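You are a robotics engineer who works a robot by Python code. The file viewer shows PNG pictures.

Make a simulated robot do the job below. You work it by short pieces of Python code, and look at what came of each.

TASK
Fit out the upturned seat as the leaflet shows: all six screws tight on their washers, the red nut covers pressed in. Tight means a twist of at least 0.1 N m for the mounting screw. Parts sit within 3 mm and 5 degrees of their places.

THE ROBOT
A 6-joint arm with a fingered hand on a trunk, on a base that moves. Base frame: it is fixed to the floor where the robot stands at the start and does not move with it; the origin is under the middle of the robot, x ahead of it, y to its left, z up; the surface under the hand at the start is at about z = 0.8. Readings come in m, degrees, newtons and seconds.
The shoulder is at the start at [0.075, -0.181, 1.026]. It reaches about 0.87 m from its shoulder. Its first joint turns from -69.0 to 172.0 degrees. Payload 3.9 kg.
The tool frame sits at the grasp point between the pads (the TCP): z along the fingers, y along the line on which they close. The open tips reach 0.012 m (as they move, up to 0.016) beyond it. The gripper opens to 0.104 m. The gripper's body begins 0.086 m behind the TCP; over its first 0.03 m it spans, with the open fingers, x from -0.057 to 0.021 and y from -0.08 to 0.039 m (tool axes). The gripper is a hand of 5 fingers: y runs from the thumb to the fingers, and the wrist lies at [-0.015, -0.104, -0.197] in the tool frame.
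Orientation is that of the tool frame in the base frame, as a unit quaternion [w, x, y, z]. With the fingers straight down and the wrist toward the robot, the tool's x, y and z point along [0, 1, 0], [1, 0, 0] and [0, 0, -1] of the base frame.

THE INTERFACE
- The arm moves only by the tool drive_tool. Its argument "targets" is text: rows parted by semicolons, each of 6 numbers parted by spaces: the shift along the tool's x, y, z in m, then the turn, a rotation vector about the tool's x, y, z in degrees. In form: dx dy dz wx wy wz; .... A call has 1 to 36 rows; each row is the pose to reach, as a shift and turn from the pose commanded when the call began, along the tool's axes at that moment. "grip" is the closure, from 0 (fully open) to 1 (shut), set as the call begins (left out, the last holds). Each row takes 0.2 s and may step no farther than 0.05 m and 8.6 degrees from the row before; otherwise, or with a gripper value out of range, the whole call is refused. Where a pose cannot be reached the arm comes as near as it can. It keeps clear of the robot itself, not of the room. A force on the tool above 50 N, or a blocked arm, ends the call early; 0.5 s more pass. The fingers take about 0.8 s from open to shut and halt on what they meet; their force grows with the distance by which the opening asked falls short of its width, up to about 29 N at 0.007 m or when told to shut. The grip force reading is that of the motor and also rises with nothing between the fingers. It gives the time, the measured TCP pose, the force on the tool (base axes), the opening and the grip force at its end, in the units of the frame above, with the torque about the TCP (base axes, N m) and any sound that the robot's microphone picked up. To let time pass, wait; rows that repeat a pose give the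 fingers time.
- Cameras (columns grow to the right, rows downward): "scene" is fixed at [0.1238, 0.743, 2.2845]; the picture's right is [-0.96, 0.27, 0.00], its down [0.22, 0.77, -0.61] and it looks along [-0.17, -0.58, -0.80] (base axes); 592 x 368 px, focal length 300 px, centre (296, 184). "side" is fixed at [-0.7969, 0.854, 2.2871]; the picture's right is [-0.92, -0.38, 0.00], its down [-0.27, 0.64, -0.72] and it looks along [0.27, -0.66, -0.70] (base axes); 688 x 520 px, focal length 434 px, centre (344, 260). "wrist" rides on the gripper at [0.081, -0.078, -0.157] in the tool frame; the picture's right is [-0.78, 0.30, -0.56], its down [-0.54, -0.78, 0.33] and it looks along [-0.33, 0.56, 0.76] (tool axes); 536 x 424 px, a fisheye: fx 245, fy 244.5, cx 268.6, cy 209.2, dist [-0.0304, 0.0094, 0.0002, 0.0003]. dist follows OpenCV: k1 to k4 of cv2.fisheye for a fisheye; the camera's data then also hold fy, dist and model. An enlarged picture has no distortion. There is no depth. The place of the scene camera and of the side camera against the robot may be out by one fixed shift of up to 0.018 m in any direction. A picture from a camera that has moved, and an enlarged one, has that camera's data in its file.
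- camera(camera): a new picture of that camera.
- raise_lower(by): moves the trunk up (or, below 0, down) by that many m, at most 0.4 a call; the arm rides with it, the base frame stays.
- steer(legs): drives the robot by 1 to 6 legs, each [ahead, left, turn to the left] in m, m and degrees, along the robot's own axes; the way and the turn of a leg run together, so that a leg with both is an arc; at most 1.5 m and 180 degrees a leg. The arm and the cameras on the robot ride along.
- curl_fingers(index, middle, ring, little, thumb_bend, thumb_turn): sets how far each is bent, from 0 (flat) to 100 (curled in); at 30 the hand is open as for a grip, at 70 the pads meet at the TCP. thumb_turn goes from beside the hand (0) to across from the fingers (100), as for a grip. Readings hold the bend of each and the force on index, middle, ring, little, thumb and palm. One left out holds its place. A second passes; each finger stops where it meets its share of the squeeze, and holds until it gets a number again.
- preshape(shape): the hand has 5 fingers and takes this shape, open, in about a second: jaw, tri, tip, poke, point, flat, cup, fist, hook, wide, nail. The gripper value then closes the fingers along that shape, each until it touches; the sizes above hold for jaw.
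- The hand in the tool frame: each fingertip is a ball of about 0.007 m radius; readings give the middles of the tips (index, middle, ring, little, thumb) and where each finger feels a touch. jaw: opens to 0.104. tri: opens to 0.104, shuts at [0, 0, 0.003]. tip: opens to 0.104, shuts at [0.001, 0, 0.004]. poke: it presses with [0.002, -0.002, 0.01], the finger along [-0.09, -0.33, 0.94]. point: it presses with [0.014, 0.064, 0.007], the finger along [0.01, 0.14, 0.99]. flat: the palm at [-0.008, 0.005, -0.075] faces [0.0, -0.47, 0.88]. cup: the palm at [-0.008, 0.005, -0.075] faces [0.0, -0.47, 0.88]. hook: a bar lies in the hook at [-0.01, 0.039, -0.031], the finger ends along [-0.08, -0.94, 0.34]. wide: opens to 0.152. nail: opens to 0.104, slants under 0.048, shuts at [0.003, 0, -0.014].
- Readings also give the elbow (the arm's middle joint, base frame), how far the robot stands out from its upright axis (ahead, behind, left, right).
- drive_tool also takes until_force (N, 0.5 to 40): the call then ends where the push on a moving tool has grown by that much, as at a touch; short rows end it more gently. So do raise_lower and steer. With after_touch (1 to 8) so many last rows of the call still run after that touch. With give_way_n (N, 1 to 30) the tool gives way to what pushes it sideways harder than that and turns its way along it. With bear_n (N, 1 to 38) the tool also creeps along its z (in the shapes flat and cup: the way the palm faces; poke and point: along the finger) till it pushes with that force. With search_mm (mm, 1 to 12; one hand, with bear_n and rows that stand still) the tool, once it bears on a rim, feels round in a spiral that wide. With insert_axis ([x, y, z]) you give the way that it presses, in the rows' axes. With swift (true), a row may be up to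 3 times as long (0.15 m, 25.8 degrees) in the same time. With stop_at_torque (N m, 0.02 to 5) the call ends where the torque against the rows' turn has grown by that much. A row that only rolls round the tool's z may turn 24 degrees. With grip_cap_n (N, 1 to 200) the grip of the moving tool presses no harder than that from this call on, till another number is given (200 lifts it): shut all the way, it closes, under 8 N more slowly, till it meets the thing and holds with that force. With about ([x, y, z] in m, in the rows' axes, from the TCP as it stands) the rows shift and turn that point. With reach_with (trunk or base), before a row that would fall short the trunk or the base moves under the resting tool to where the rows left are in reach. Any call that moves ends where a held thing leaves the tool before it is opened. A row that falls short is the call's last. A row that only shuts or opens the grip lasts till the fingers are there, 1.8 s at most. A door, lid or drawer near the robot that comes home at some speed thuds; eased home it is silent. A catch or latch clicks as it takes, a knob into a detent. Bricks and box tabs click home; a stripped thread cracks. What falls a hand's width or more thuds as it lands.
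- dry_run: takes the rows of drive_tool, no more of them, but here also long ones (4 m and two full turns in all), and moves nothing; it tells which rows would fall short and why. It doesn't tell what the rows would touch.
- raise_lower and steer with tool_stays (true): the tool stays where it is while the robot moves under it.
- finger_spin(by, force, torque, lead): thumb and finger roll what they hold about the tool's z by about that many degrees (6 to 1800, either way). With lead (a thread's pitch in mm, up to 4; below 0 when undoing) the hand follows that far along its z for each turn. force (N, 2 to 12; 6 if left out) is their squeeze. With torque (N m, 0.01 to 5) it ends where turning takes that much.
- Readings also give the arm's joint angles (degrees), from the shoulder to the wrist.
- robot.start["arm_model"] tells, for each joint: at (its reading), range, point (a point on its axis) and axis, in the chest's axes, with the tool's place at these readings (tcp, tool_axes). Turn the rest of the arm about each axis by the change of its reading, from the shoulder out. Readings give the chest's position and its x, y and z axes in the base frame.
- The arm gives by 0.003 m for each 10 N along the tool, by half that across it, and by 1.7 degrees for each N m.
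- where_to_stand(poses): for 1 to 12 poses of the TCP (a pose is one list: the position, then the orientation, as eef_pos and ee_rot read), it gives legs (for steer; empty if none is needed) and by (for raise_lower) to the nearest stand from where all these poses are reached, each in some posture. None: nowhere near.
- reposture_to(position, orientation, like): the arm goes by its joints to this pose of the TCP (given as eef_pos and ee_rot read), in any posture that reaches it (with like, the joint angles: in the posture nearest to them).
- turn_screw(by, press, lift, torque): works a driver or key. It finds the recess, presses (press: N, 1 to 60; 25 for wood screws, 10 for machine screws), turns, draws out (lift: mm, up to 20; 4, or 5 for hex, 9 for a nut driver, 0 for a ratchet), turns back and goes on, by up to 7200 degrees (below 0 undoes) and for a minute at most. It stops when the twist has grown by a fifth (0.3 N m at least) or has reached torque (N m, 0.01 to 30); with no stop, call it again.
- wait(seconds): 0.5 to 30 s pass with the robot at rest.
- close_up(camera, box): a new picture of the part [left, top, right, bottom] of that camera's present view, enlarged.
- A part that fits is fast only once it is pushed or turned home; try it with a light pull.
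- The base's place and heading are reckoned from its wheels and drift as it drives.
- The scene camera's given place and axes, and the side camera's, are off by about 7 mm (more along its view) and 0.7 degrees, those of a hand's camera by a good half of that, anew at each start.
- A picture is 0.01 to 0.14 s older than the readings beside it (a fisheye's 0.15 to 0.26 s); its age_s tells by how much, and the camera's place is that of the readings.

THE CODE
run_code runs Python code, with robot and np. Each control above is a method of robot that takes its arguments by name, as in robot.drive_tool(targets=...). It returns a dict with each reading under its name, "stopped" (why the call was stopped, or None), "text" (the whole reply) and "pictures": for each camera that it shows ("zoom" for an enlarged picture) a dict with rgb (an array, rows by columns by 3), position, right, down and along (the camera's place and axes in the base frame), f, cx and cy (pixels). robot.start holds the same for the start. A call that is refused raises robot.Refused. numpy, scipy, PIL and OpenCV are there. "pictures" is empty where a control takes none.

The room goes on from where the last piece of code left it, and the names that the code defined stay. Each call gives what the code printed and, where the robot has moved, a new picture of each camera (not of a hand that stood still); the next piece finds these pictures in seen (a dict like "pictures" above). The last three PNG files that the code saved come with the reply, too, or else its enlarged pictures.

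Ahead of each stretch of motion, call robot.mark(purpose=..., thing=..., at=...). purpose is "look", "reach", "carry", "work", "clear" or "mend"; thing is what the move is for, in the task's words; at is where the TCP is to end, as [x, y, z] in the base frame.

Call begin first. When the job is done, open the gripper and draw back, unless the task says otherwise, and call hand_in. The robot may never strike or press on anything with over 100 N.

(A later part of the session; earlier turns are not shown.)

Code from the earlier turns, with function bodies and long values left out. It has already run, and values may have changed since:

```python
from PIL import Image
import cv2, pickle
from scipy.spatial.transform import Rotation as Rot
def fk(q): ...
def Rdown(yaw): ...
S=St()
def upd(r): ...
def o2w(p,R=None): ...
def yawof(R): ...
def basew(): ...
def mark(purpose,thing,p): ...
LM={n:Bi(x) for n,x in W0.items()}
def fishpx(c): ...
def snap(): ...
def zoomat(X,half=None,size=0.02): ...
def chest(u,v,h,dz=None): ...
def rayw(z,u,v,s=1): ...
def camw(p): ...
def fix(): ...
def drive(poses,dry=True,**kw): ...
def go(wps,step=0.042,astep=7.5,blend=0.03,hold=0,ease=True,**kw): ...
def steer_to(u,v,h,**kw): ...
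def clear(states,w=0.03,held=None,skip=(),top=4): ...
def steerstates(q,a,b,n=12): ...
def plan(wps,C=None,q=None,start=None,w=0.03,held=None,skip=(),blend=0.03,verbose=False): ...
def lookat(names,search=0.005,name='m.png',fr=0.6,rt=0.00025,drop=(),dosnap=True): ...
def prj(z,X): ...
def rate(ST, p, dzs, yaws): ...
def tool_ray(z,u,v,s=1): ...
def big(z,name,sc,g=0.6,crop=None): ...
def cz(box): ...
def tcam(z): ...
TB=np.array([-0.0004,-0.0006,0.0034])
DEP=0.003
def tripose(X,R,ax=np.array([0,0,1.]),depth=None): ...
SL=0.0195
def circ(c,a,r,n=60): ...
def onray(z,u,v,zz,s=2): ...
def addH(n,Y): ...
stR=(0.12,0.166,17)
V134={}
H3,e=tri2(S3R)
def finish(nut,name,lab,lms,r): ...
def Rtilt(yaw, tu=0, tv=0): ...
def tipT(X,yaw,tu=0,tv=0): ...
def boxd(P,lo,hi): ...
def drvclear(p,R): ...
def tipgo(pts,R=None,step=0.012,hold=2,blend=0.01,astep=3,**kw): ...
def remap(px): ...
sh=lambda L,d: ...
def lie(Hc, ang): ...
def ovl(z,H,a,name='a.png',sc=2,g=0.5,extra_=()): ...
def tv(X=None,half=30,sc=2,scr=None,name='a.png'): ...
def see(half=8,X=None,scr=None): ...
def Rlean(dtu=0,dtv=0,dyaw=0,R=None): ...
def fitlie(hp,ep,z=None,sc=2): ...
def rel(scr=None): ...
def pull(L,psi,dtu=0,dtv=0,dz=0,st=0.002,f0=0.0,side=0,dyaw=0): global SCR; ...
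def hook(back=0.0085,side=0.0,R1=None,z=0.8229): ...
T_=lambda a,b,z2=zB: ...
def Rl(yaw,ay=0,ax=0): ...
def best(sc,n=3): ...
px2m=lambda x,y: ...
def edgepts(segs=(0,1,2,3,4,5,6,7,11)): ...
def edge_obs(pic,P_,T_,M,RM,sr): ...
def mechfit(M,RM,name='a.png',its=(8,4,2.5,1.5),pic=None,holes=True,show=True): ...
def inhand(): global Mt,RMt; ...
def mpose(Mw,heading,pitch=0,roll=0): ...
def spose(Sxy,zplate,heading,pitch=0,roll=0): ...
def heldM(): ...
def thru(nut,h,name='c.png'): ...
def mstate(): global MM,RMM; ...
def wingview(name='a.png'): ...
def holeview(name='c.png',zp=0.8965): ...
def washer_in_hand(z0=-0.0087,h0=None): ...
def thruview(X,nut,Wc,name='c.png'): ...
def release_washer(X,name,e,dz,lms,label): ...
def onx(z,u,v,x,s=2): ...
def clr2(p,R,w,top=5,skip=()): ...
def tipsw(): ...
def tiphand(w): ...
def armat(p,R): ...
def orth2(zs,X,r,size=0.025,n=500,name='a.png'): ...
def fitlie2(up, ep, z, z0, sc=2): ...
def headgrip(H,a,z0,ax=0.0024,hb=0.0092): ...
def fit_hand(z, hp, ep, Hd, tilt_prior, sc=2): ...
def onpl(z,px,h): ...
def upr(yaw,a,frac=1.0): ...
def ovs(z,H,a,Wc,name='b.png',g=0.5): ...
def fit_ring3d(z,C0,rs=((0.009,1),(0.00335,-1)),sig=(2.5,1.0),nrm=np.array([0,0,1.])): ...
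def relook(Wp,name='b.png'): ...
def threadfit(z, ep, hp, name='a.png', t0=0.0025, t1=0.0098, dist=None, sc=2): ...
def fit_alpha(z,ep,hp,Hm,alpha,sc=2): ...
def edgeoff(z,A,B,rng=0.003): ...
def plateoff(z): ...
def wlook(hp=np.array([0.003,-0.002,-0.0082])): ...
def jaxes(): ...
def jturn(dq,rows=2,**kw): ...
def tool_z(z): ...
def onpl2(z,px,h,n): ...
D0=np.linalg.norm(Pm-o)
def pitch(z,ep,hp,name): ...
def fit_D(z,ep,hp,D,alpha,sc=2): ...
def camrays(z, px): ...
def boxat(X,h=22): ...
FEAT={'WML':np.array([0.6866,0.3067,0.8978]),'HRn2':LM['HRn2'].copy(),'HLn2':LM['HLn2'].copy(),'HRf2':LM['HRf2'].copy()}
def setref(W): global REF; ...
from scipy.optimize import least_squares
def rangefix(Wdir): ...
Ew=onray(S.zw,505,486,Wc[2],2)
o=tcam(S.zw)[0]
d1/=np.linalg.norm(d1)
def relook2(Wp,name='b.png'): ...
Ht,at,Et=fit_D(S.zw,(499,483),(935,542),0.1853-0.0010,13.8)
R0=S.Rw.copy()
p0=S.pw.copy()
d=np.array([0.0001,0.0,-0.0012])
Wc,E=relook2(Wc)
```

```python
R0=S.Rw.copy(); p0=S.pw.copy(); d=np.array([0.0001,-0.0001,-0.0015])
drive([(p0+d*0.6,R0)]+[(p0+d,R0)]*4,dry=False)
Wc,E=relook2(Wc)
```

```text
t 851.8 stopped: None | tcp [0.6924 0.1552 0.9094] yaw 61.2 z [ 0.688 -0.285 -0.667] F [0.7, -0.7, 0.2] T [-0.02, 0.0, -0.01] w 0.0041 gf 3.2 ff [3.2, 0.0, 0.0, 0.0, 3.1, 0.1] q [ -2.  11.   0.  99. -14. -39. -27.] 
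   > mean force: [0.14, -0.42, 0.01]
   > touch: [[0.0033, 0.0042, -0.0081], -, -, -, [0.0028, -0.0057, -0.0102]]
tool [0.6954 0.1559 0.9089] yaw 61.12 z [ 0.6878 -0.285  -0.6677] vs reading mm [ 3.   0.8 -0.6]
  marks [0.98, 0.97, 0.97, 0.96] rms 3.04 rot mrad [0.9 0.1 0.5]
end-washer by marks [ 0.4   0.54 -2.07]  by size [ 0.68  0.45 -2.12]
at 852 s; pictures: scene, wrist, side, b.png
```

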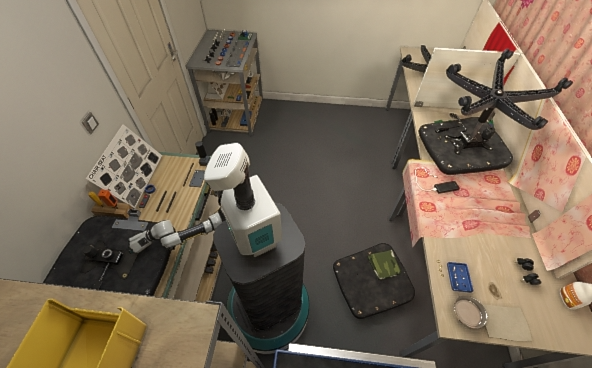

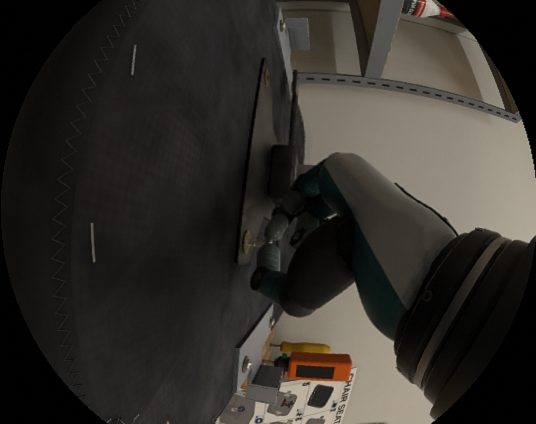

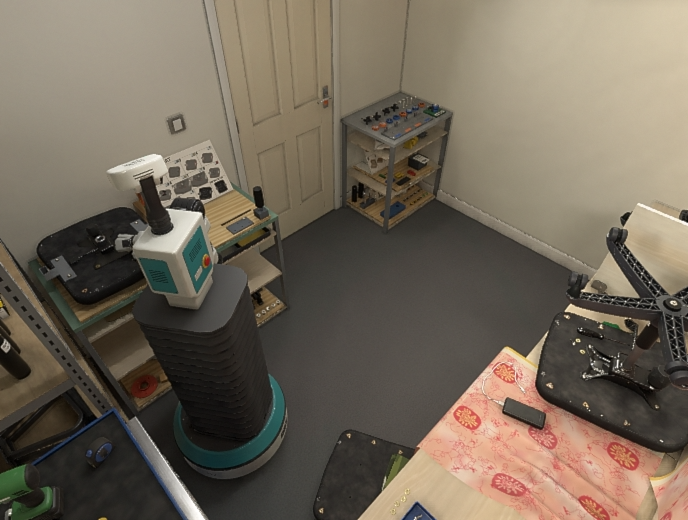

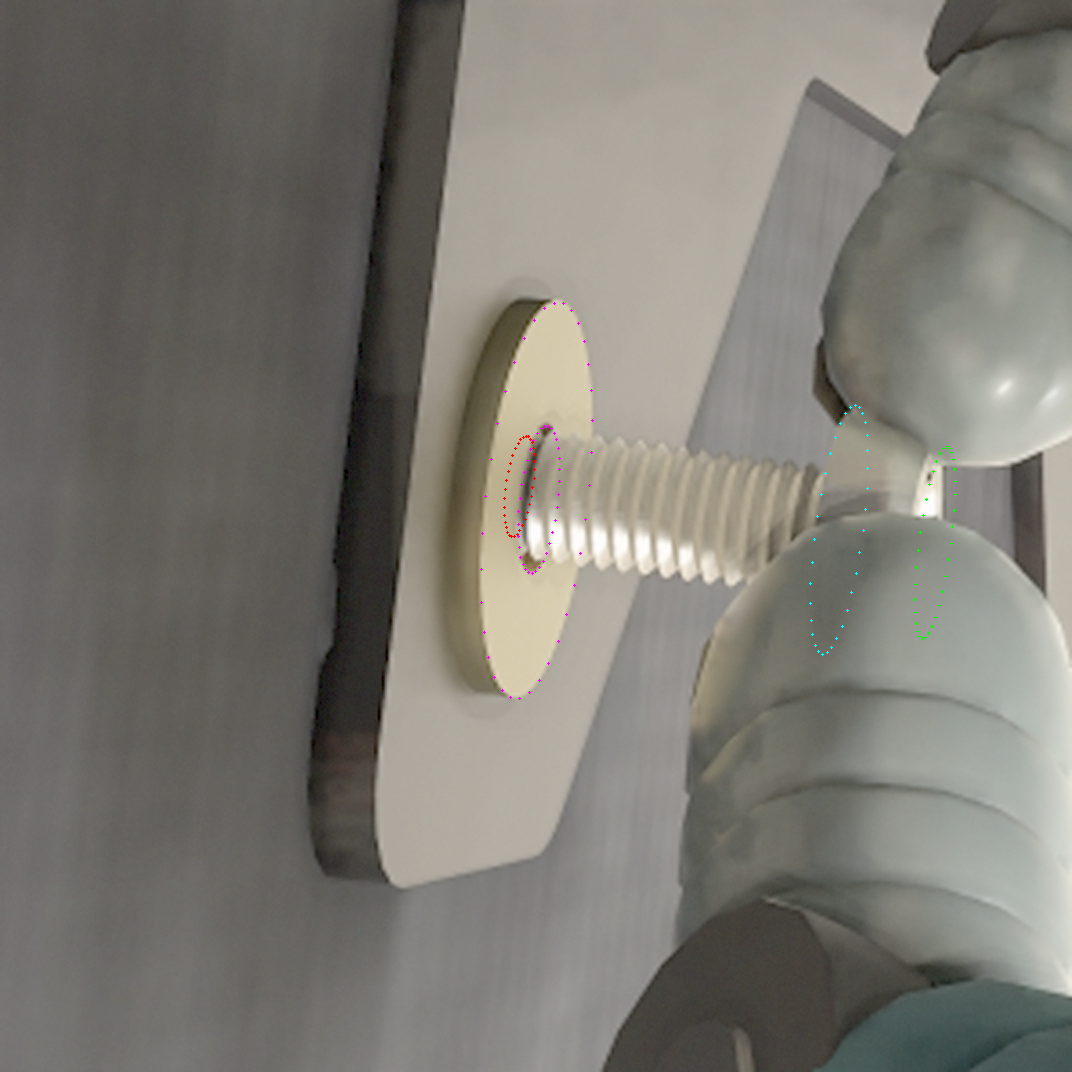

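```python
R0=S.Rw.copy(); p0=S.pw.copy(); d=np.array([-0.0003,-0.0003,-0.002])
drive([(p0+d*0.5,R0)]+[(p0+d,R0)]*4,dry=False)
Wc,E=relook2(Wc)
```

```text
t 852.9 stopped: None | tcp [0.6928 0.155  0.9083] yaw 61.2 z [ 0.688 -0.285 -0.667] F [0.0, 0.9, 0.3] T [-0.01, -0.01, 0.03] w 0.0041 gf 3.3 ff [3.2, 0.0, 0.0, 0.0, 3.1, 0.0] q [ -2.  11.   0.  99. -14. -38. -27.] 
   > mean force: [-0.03, -0.13, 0.26]
   > touch: [[0.0031, 0.0047, -0.0084], -, -, -, [0.0025, -0.0061, -0.0094]]
tool [0.6931 0.1553 0.9083] yaw 61.11 z [ 0.6869 -0.2857 -0.6683] vs reading mm [ 0.3  0.2 -0. ]
  marks [0.96, 0.94, 0.94, 0.93] rms 5.85 rot mrad [0.4 0.5 0.6]
end-washer by marks [-0.38  0.68 -3.53]  by size [-0.    0.51 -3.55]
at 853 s; pictures: scene, wrist, side, b.png
```

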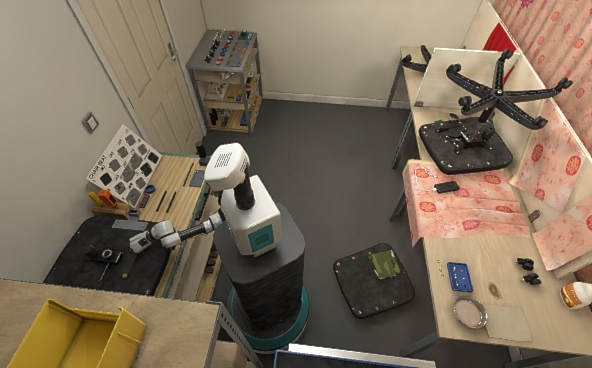

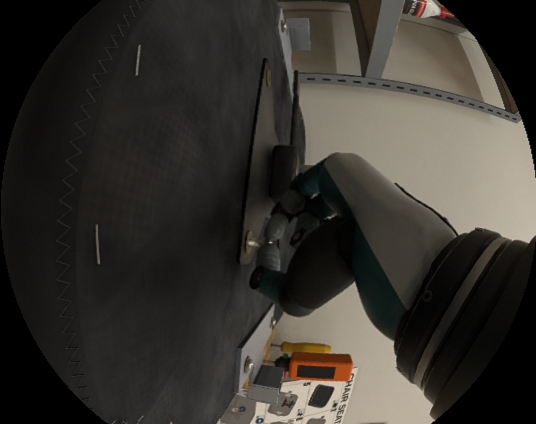

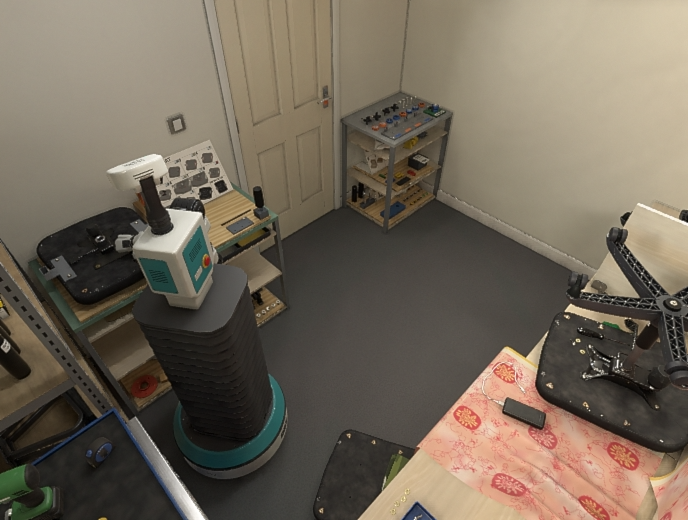

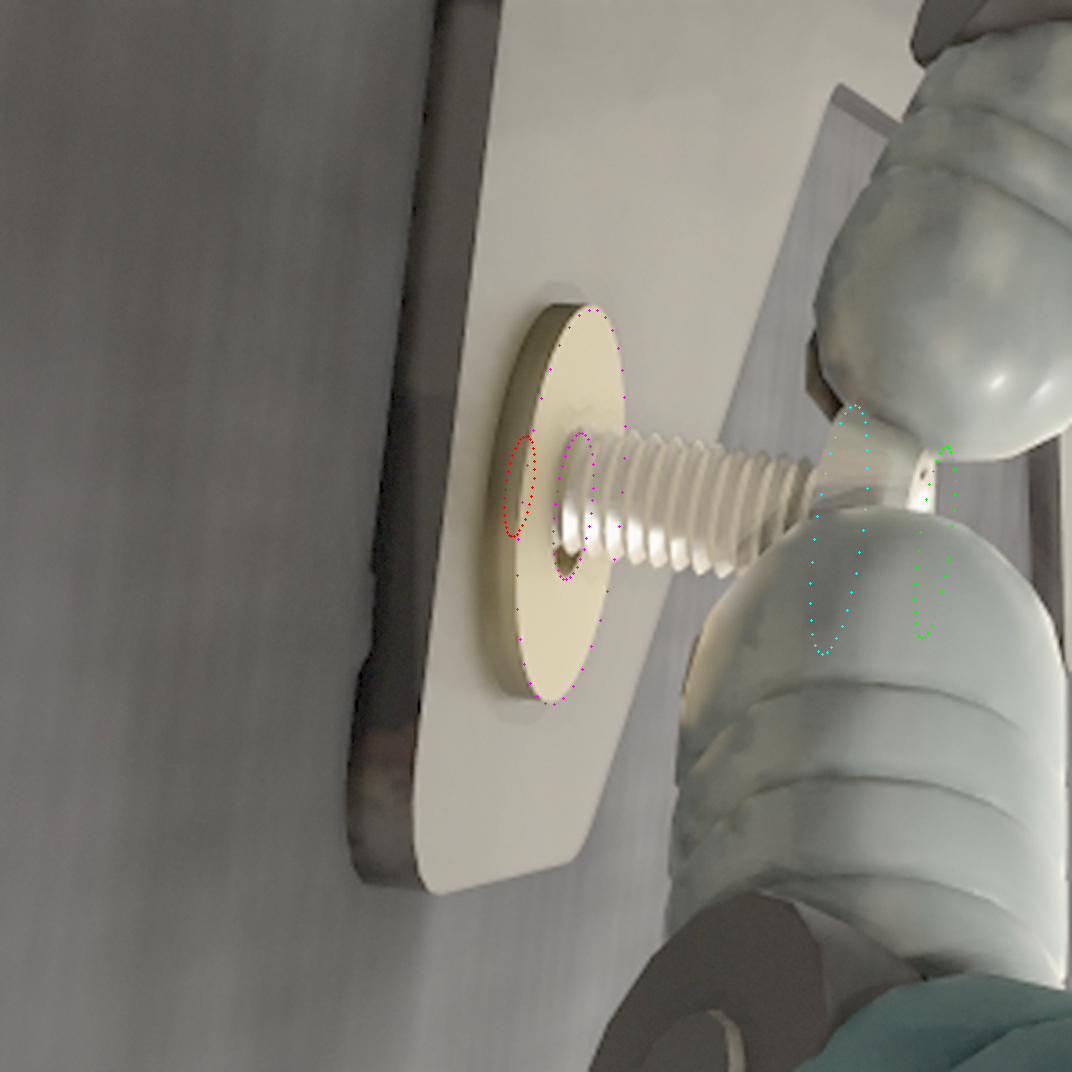

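```python
R0=S.Rw.copy(); p0=S.pw.copy(); d=np.array([0.0,-0.0006,-0.0023])
drive([(p0+d*[1,1,0.3],R0),(p0+d*[1,1,0.7],R0)]+[(p0+d,R0)]*4,dry=False)
Wc,E=relook2(Wc)
```

```text
t 854.2 stopped: None | tcp [0.6938 0.1554 0.9067] yaw 61.2 z [ 0.688 -0.285 -0.667] F [0.7, -0.3, -1.0] T [0.0, 0.0, -0.03] w 0.0041 gf 3.2 ff [3.2, 0.0, 0.1, 0.0, 3.2, 0.0] q [ -2.  11.   0.  99. -14. -38. -27.] 
   > mean force: [0.0, -0.46, 0.02]
   > touch: [[0.0022, 0.004, -0.008], -, -, -, [0.0029, -0.0069, -0.0098]]
tool [0.6935 0.155  0.9045] yaw 61.14 z [ 0.6871 -0.2847 -0.6685] vs reading mm [-0.3 -0.3 -2.2]
  marks [0.93, 0.89, 0.9, 0.89] rms 7.61 rot mrad [1.7 0.5 0.9]
end-washer by marks [-0.8  -0.38 -6.11]  by size [ 0.33 -0.57 -6.24]
at 854 s; pictures: scene, wrist, side, b.png
```

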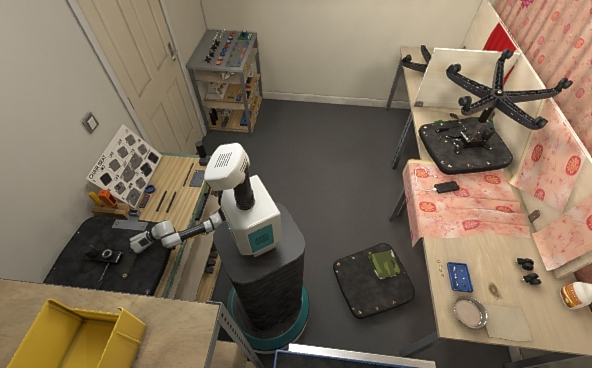

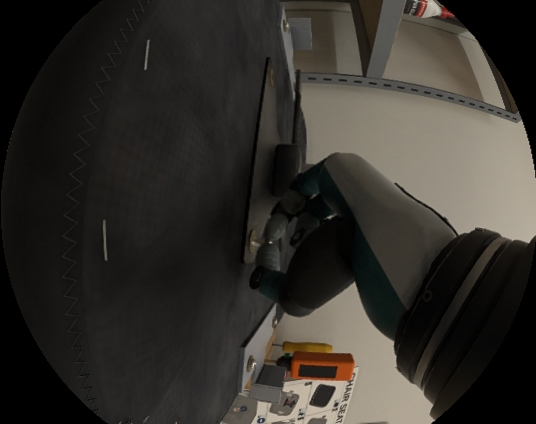

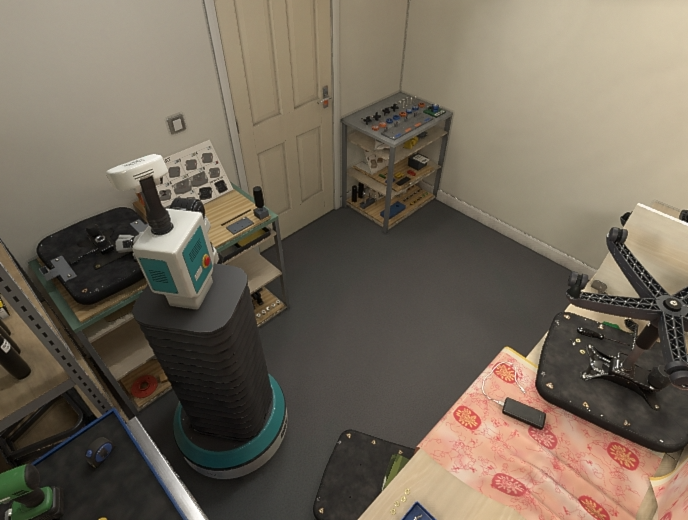

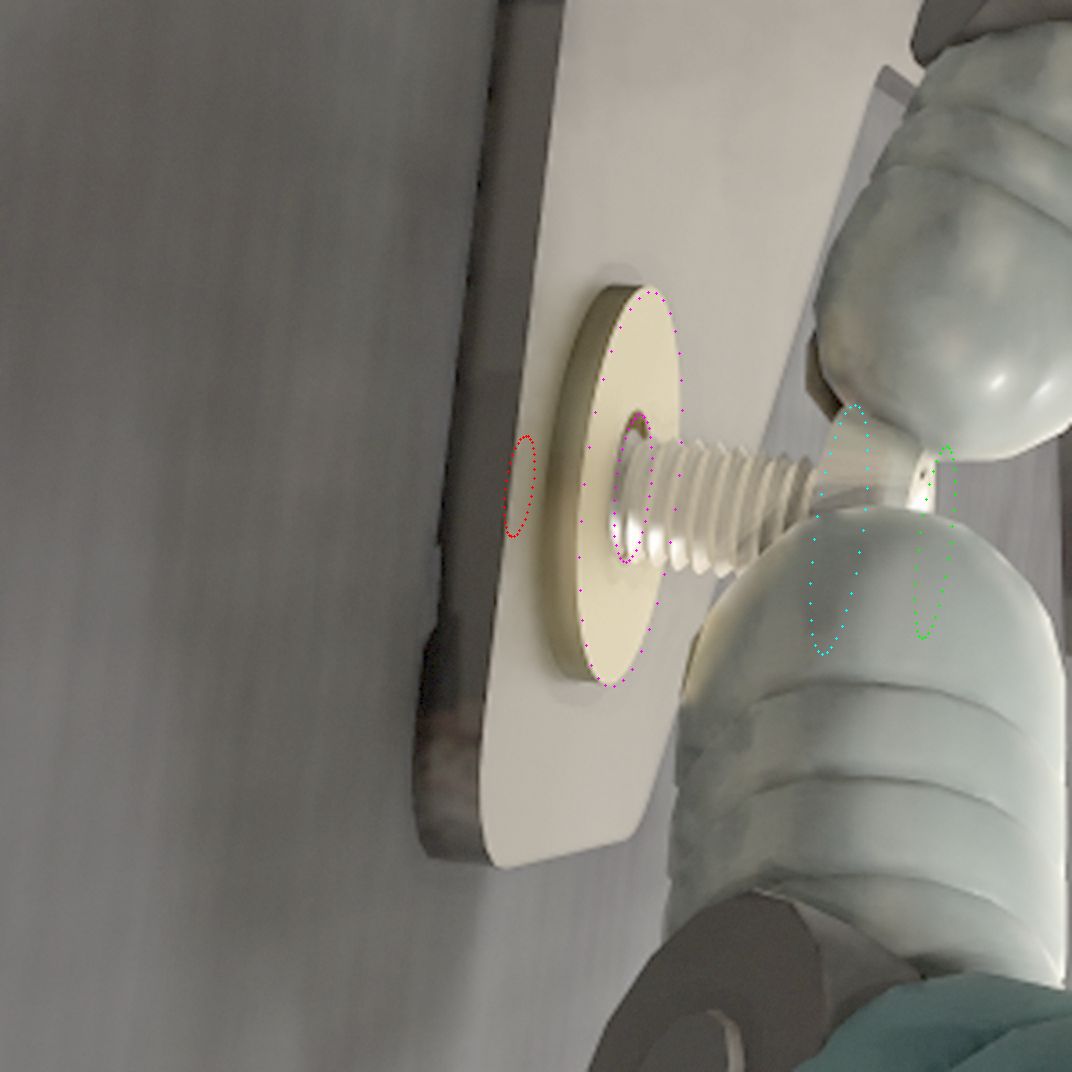

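```python
mark('clear','screw in the mechanism\'s right hole',S.pw+[0,0,0.03])
drive([(S.pw,S.Rw)]*2,dry=False,grip=0.82)
snap(); fix(); z=cz([226,216,282,272]); big(z,'b.png',2,0.5)
```

```text
t 855.6 stopped: None | tcp [0.6937 0.1554 0.9067] yaw 61.2 z [ 0.688 -0.285 -0.667] F [-0.6, 0.2, 0.4] T [0.03, 0.01, 0.01] w 0.0185 gf 0.1 ff [0.1, 0.0, 0.0, 0.0, 0.0, 0.0] q [ -2.  11.   0.  99. -14. -38. -27.] 
   > mean force: [-0.02, 0.0, -0.01]
tool [0.6935 0.155  0.9045] yaw 61.13 z [ 0.6869 -0.2846 -0.6687] vs reading mm [-0.2 -0.4 -2.2]
at 856 s; pictures: scene, wrist, side, b.png
```

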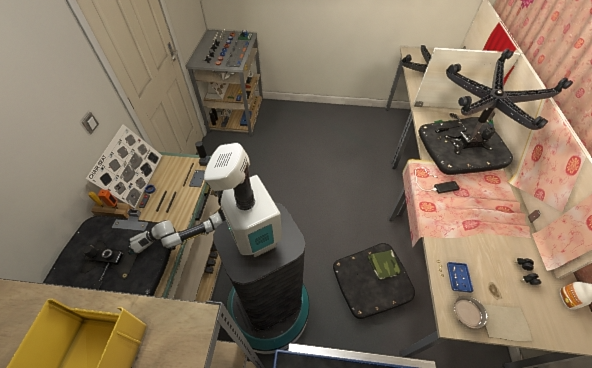

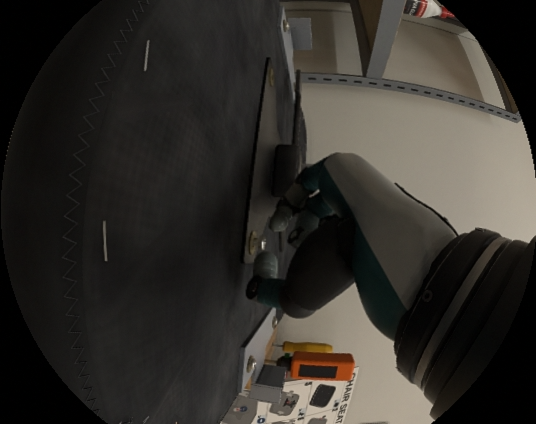

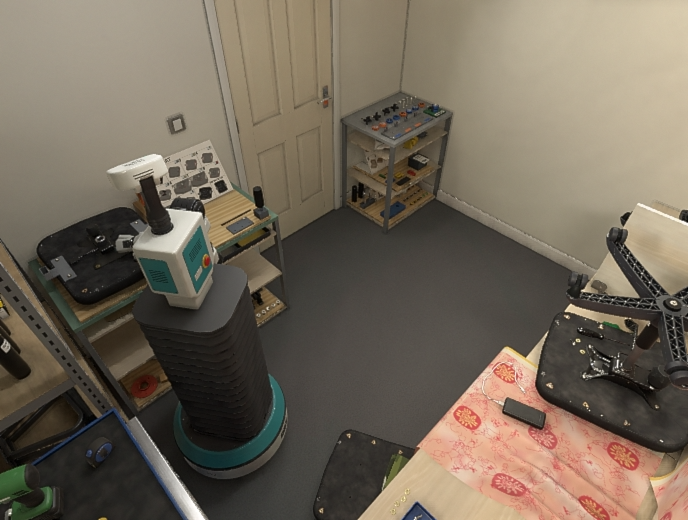

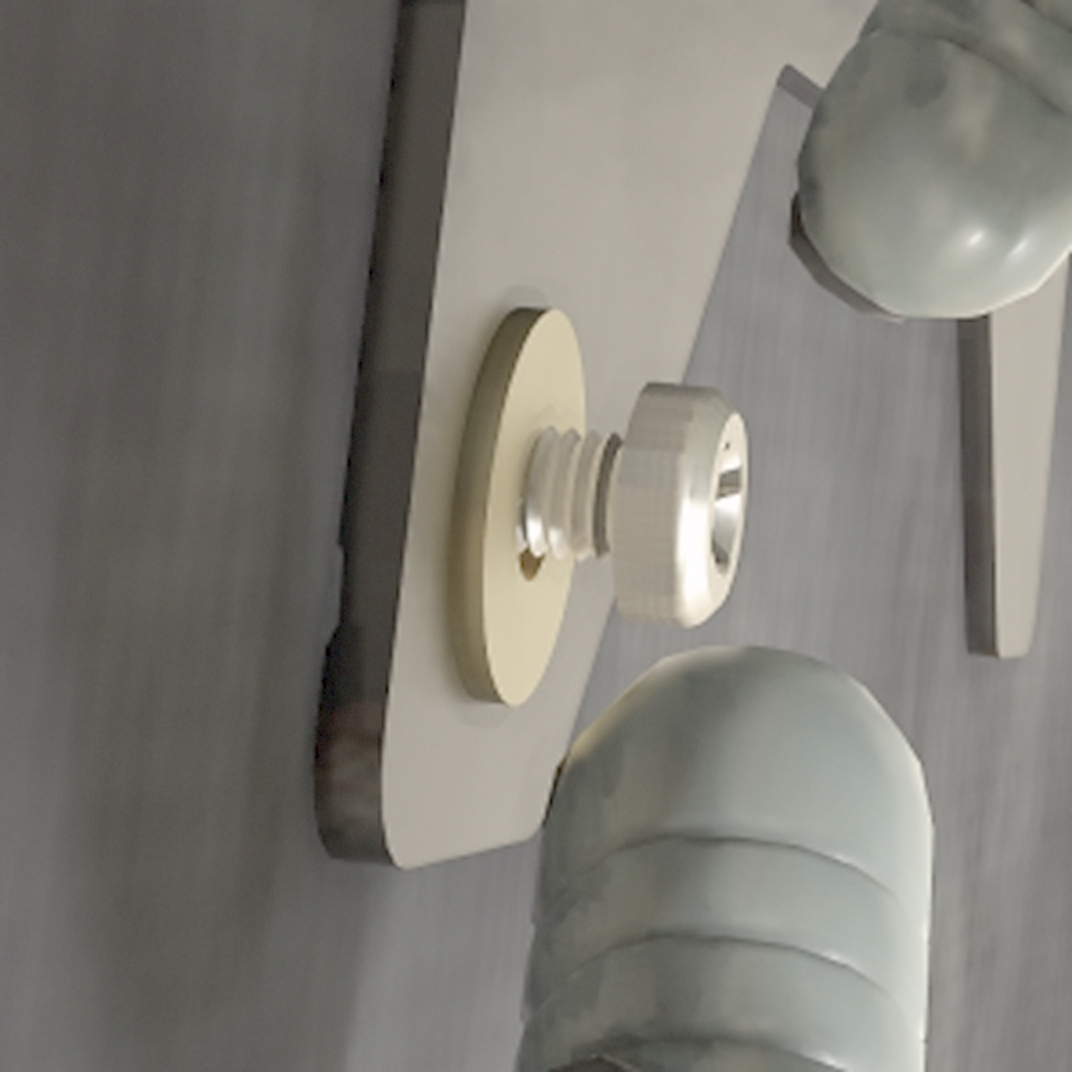

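```python
print(H3,TB,DEP,LM['p1'],LM['p2'],stR,basew(),SL)
hole3=np.array([0.579,-0.4074,0.8225]); ax3=(H3-hole3)/np.linalg.norm(H3-hole3); print(ax3)
def Ralong(yaw,axw):
    # tool z along -axw, y as near to heading yaw as may be
    z=-np.array(axw)/np.linalg.norm(axw); y=np.array([np.cos(np.radians(yaw)),np.sin(np.radians(yaw)),0]); y=y-z*(y@z); y/=np.linalg.norm(y); return np.c_[np.cross(y,z),y,z]
b=basew(); ST=np.array([[u,v,h] for u in np.arange(-0.02,0.161,0.02) for v in np.arange(0.06,0.181,0.03) for h in np.arange(-10,81,3)]+[list(b)])
for yw in(-100,-86,-70,-55):
    R=Ralong(yw,ax3); p,_=tripose(H3,R,ax3); sc=np.minimum(rate(ST,p,[0,0.04],[R])[:,0],rate(ST,p,[0,0.04],[Rdown(yw)])[:,0]); print(yw,best(sc,3))
for yw in(45,60,75):
    sc=rate(ST,LM['ML_near']+[0,0,0.018],[0,0.05],[yw])[:,0]; print('ML',yw,best(sc,3))
big(V134['s3'],'a.png',1.5,0.7)
```

```text
[ 0.5779 -0.4035  0.8347] [-0.0004 -0.0006  0.0034] 0.003 [ 0.5794 -0.3177  0.8222] [ 0.5793 -0.3628  0.8221] (0.12, 0.166, 17) [ 0.0742  0.1691 34.8889] 0.0195
[-0.0847  0.3044  0.9488]
-100 ([([0.16, 0.18, -10.0], 35), ([0.14, 0.18, -4.0], 34), ([0.16, 0.18, -7.0], 34)], 'here', -9)
-86 ([([0.12, 0.18, -1.0], 40), ([0.14, 0.18, -4.0], 39), ([0.14, 0.18, -7.0], 39)], 'here', -9)
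-70 ([([0.16, 0.18, -4.0], 44), ([0.1, 0.15, 2.0], 43), ([0.14, 0.18, -4.0], 43)], 'here', -9)
-55 ([([0.06, 0.09, 5.0], 44), ([0.08, 0.09, 5.0], 44), ([0.02, 0.06, 11.0], 43)], 'here', -9)
ML 45 ([([0.0, 0.06, 56.0], 45), ([-0.02, 0.12, 50.0], 45), ([-0.02, 0.15, 50.0], 44)], 'here', 27)
ML 60 ([([0.02, 0.06, 59.0], 44), ([0.0, 0.06, 56.0], 43), ([0.0, 0.06, 53.0], 43)], 'here', 30)
ML 75 ([([0.02, 0.06, 59.0], 41), ([0.04, 0.06, 59.0], 41), ([0.0, 0.09, 56.0], 41)], 'here', 29)
at 856 s; pictures: a.png
```

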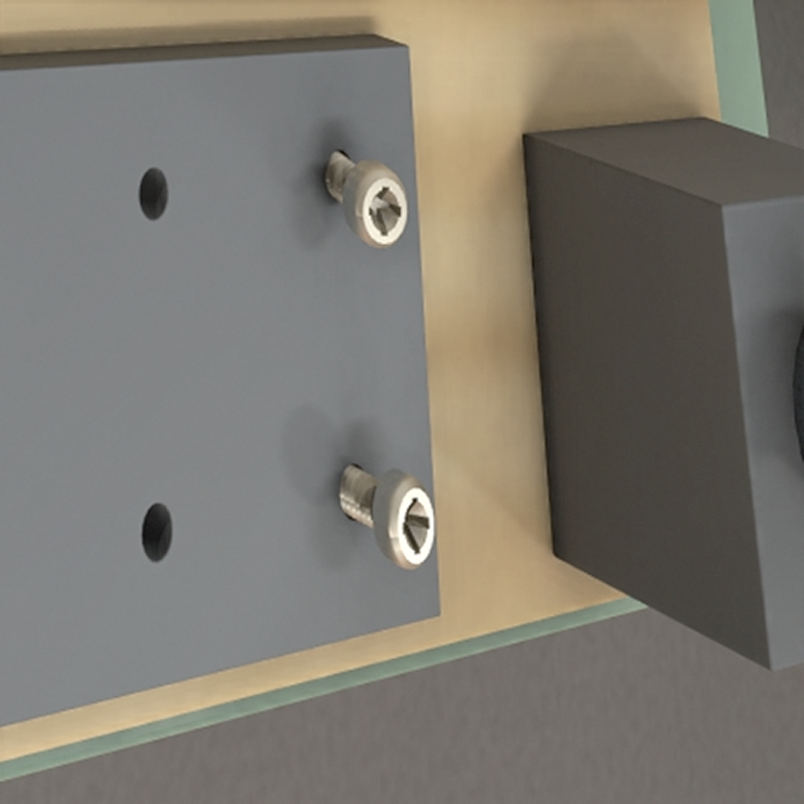

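```python
ST=np.array([[u,v,h] for u in np.arange(0.04,0.161,0.02) for v in np.arange(0.06,0.181,0.03) for h in np.arange(-4,41,3)]+[list(b)])
sML=rate(ST,LM['ML_near']+[0,0,0.016],[0,0.05],[15,30,45,60,75]); 
for yw in(-86,-70,-55):
    R=Ralong(yw,ax3); p,_=tripose(H3,R,ax3); sc=np.minimum(rate(ST,p,[0,0.04],[R])[:,0],rate(ST,p,[0,0.04],[Rdown(yw)])[:,0]); m=np.minimum(sc,sML.max(1)); k=m.argmax(); print(yw,best(m,3),sML[k].round(),sc[k].round())
    i=np.argmin(np.linalg.norm((ST-[0.12,0.18,17])*[100,100,1],axis=1)); print('   stR',sc[i].round(),sML[i].round())
    S.r['shape']='tri'; print('   ',clear([(p,R,S.q,o2w(S.Cp,S.CR))],0.011,None,('seat',),3)); S.r['shape']='nail'
```

```text
-86 ([([0.04, 0.18, 26.0], 23), ([0.04, 0.15, 26.0], 22), ([0.04, 0.18, 23.0], 22)], 'here', -9) [13. 16. 20. 23. 25.] 23.0
   stR 25.0 [-9. -9.  4.  7. 11.]
    table 0.004(tip@0), liftbase 0.034(hand3@0), lift 0.038(hand3@0)
-70 ([([0.04, 0.18, 23.0], 22), ([0.06, 0.18, 23.0], 19), ([0.04, 0.15, 23.0], 19)], 'here', -9) [10. 13. 16. 19. 22.] 22.0
   stR 17.0 [-9. -9.  4.  7. 11.]
    table 0.004(tip@0), liftbase 0.034(tip@0), lift 0.035(hand6@0)
-55 ([([0.04, 0.18, 20.0], 19), ([0.06, 0.18, 20.0], 18), ([0.04, 0.15, 23.0], 17)], 'here', -9) [ 7. 10. 13. 16. 19.] 21.0
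   stR 9.0 [-9. -9.  4.  7. 11.]
    table 0.005(tip@0), lift 0.028(hand6@0), liftbase 0.034(tip@0)
at 856 s; pictures: none, as the robot has not moved
```

```python
stM=(0.04,0.175,26)
w1=[(S.pw+[0,0,0.015],S.Rw),(S.pw+[0,-0.002,0.04],Rl(55,-35)),(np.array([0.70,0.11,0.99]),Rdown(10))]
print(plan(w1,w=0.011,blend=0.01)); q1=S.planq; p1=S.planp
print('steer',clear(steerstates(q1,basew(),stM),0.05,None))
C2=chest(*stM); x,Rr,_,_=fk(q1); st2=(C2[0]+C2[1]@x,C2[1]@Rr); print(st2[0],yawof(st2[1]))
R3=Ralong(-86,ax3); p3,_=tripose(H3,R3,ax3); pa=p3+ax3*0.03
S.r['shape']='tri'
for via in([(np.array([0.69,-0.14,0.98]),Rdown(-45)),(p3+ax3*0.09+[0.01,0.01,0],Ralong(-84,ax3+[0,0,1]))],):
    w2=via+[(pa,R3)]; print(plan(w2+[(p3,R3)],C=C2,q=q1,start=st2,w=0.03))
S.r['shape']='nail'
```

```text
n 12 margin 31 err 0.0001 elbow_z 1.01 maxdq 12 det -23..-17 q [ 12.  31.   0. 107.  14. -84.  31.]
    seat 0.026(tip@0), mbox 0.049(hand3@0), sock 0.067(hand3@2), lever 0.091(hand3@0)
steer tubeR 0.079(tip@10), sock 0.104(tip@0), seat 0.105(tip@2), mbox 0.113(tip@0)
[0.6502 0.0128 0.9916] 1.052582933009822
n 16 margin 26 err 0.0001 elbow_z 1.06 maxdq 14 det -24..-14 q [  2.  43.   0.  50. -11. -68. 112.]
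    table -0.001(tip@15), liftbase 0.017(tip@15), lift 0.022(hand3@15), tubeR 0.064(tip@2)
at 856 s; pictures: none, as the robot has not moved
```

```python
go(w1,blend=0.01,step=0.035)
X3=np.array([0.579,-0.4074,0.835]); p3,R3=tripose(X3,-86)
mark('reach','last screw in the holder',p3)
steer_to(*stM)
r=upd(robot.preshape(shape='tri'))
w2=[(np.array([0.69,-0.14,0.98]),Rdown(-45)),(p3+[0.012,0.025,0.085],Rdown(-84)),(p3+[0,0.006,0.028],R3)]
print(plan(w2,w=0.014))
go(w2,grip=0.75,hold=3,blend=0.02)
lookat(['p1','p2'],search=0.008)
z=zoomat(X3-[0,0,0.006],half=25); S.zt=z; big(z,'a.png',2,0.6); print(S.r['fingertips'])
```

```text
t 858.5 stopped: None | tcp [0.6997 0.1092 0.9916] yaw 10.1 z [ 0.006 -0.006 -1.   ] F [0.0, 0.2, 0.5] T [-0.01, -0.01, 0.02] w 0.0186 gf 0.1 ff [0.0, 0.0, 0.0, 0.0, 0.0, 0.1] q [ 12.  30.   0. 108.  13. -85.  30.] 
t 860.3 stopped: None | tcp [0.6496 0.0197 0.9913] yaw 1.2 z [ 0.002 -0.008 -1.   ] F [0.2, -0.3, 0.7] T [-0.02, 0.02, 0.01] w 0.0186 gf 0.0 ff [0.0, 0.1, 0.0, 0.0, 0.1, 0.0] q [ 12.  30.   0. 108.  13. -85.  30.] 
base [ 0.037   0.1747 25.9889]
n 16 margin 27 err 0.0001 elbow_z 1.06 maxdq 8 det -23..-12 q [ -2.  55.   0.  57.  21. -71.  97.]
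    lift 0.022(hand7@15), liftbase 0.035(tip@15), table 0.038(tip@15), tubeR 0.075(tip@3)
t 866.0 stopped: None | tcp [ 0.579  -0.4029  0.8629] yaw -85.9 z [ 0.003  0.003 -1.   ] F [0.1, -0.5, -0.6] T [0.02, 0.0, -0.05] w 0.0257 gf 0.1 ff [0.0, 0.0, 0.0, 0.0, 0.0, 0.1] q [ -4.  56.   0.  60.  22. -71. 100.] 
   > mean force: [-0.14, -0.23, -0.37]
p1 [-0.8  0.6] r3.32 f1.00 | p2 [-0.9  0.5] r3.32 f1.00 | 
used ['p1', 'p2'] | cmd [ 0.5794 -0.402   0.8634]
dc [0.17 6.75 2.4  4.15 6.93 2.53] sd [0.36 0.34 0.67 0.84 0.73 1.08] rms mm 0.06 tips [1.8 0.7 1. ] T [ 1.3 -5.5 -0.   0.   0.  18.6]
 view 291 dv [-0.   -0.04 -0.21  0.11 -0.11  0.26] rms 0.00 2
tool [ 0.5812 -0.4046  0.8611] yaw -85.79 z [ 0.0047  0.0006 -1.    ] vs reading mm [ 1.3 -1.2 -1.8]
[[0.0098, 0.0199, 0.0047], [-0.0083, 0.0202, 0.0032], [-0.0252, -0.0065, -0.056], [-0.0353, -0.0072, -0.062], [-0.0007, -0.0207, 0.0033]]
at 866 s; pictures: scene, wrist, side, m.png, a.png
```

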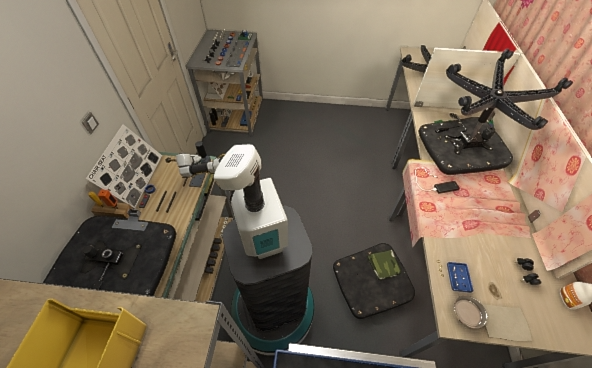

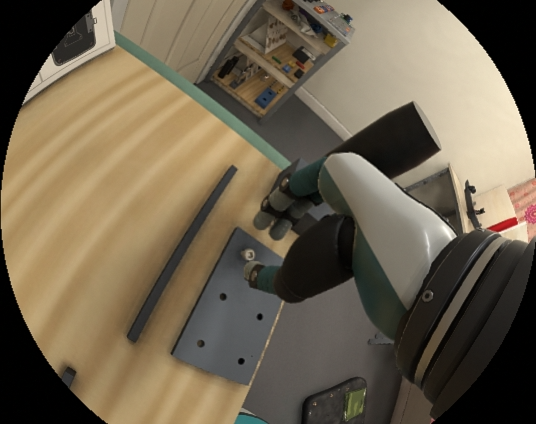

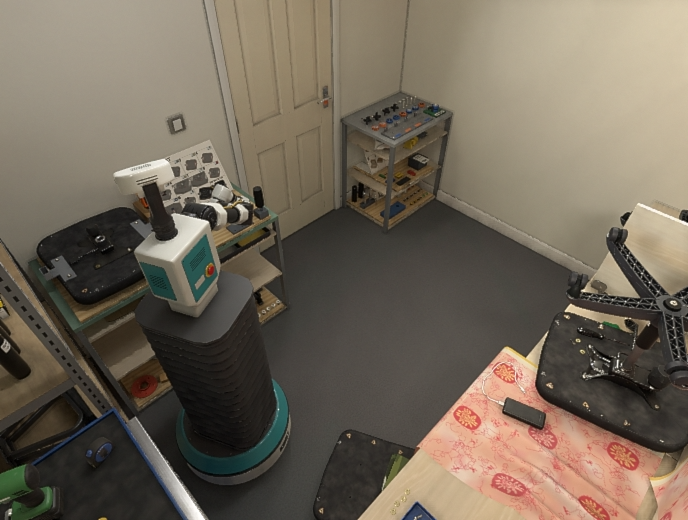

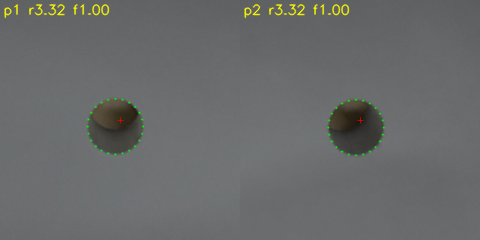

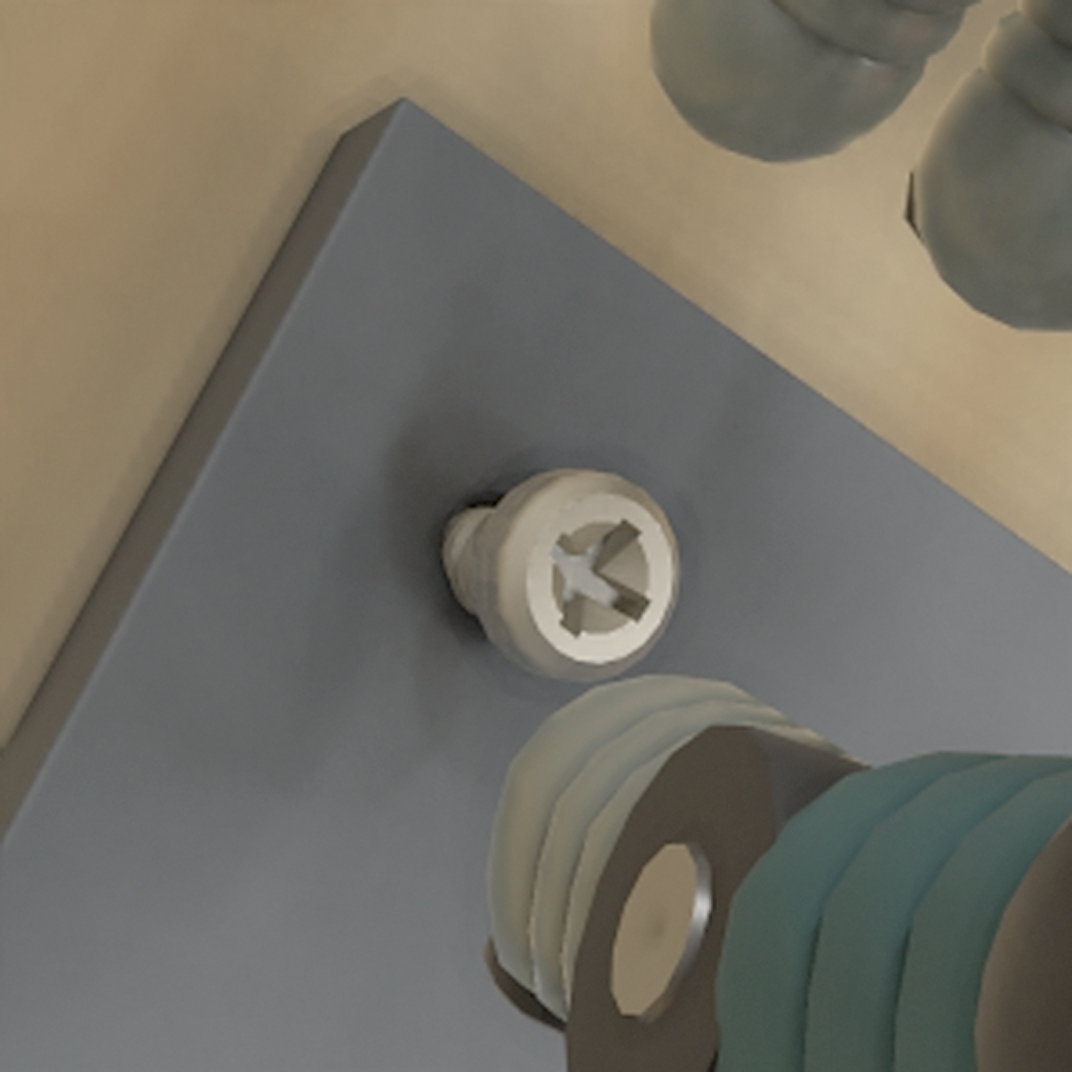

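```python
o1,d1=rayw(S.zt,600,578,2); o2,d2=rayw(V134['s3'],385,211,1.5); t=np.linalg.lstsq(np.c_[d1,-d2],o2-o1,rcond=None)[0]; A=o1+d1*t[0]; B=o2+d2*t[1]; print(A,B,H3,o2)
hole3=LM['p2']+(LM['p2']-LM['p1']); print(hole3)
Hn=onray(S.zt,600,578,0.8345,2); a3=hole3-Hn; a3/=np.linalg.norm(a3); print(Hn,a3)
ovl(S.zt,Hn,a3,name='a.png',extra_=[(p,(255,0,0)) for p in circ(hole3,np.array([0,0,1.]),0.00335,8)])
```

```text
[ 0.5781 -0.4042  0.8343] [ 0.5778 -0.4042  0.8345] [ 0.5779 -0.4035  0.8347] [ 0.6802 -0.0382  1.1341]
[ 0.5793 -0.4078  0.822 ]
[ 0.5782 -0.4041  0.8345] [ 0.0818 -0.2822 -0.9559]
at 866 s; pictures: a.png
```

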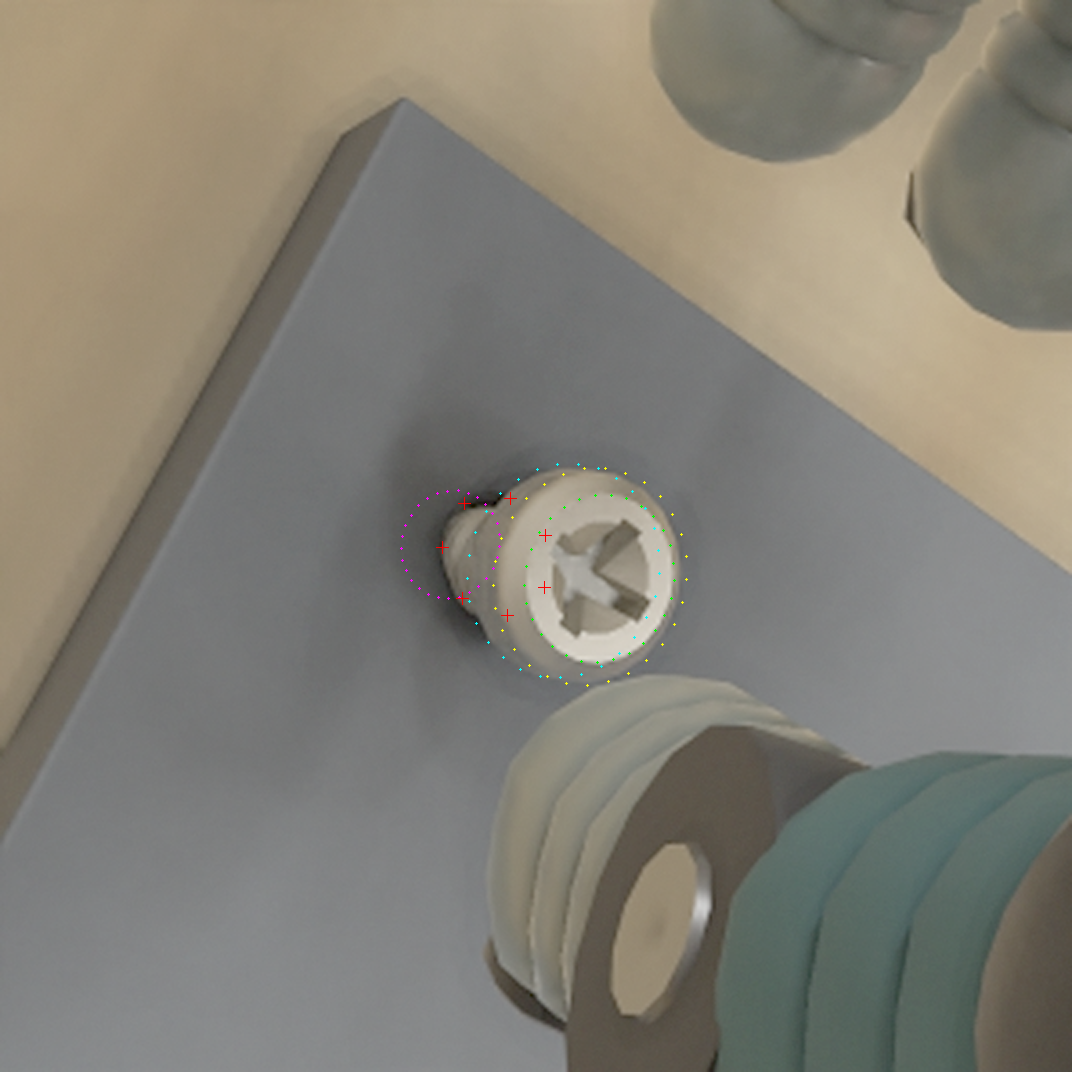

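```python
X3=np.array([0.5792,-0.4072,0.835]); p3,R3=tripose(X3,-86)
go([(p3+[0,0,0.012],R3),(p3,R3)],step=0.012,blend=0.004,hold=4)
lookat(['p1','p2']); print('want',p3,'upright head in tool',S.Rw.T@(X3-S.pw)*1000,'want',(TB-[0,0,DEP])*1000)
S.zt=cz([226,210,302,286]); ovl(S.zt,Hn,a3,name='a.png',extra_=[(S.pw+S.Rw@np.array(S.r['fingertips'][i]),(255,0,0)) for i in(0,1,4)]+[(X3,(0,0,255))])
```

```text
t 867.6 stopped: None | tcp [ 0.5779 -0.4054  0.837 ] yaw -85.8 z [-0.007  0.002 -1.   ] F [0.1, 0.2, -0.2] T [0.0, -0.01, -0.02] w 0.0257 gf 0.1 ff [0.0, 0.1, 0.0, 0.0, 0.1, 0.1] q [  1.  52.   0.  52.  18. -68.  96.] 
   > mean force: [-0.07, -0.07, -0.07]
p1 [0.8 0.6] r3.34 f1.00 | p2 [0.8 0.2] r3.35 f1.00 | 
used ['p1', 'p2'] | cmd [ 0.5796 -0.4078  0.8354]
dc [0.17 6.76 2.4  4.15 6.93 2.52] sd [0.36 0.34 0.67 0.84 0.73 1.08] rms mm 0.06 tips [1.8 0.7 1. ] T [ 0.4 -6.  -0.   0.   0.  19. ]
 view 292 dv [-0.63 -0.28 -1.27  0.16  0.14  0.28] rms 0.02 2
tool [ 0.5789 -0.4067  0.8367] yaw -85.75 z [-0.0043  0.0013 -1.    ] vs reading mm [ 1.7 -1.  -0.3]
want [ 0.5796 -0.4078  0.8354] upright head in tool [0.2771 0.5458 1.6865] want [-0.4 -0.6  0.4]
at 868 s; pictures: scene, wrist, side, m.png, a.png
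```

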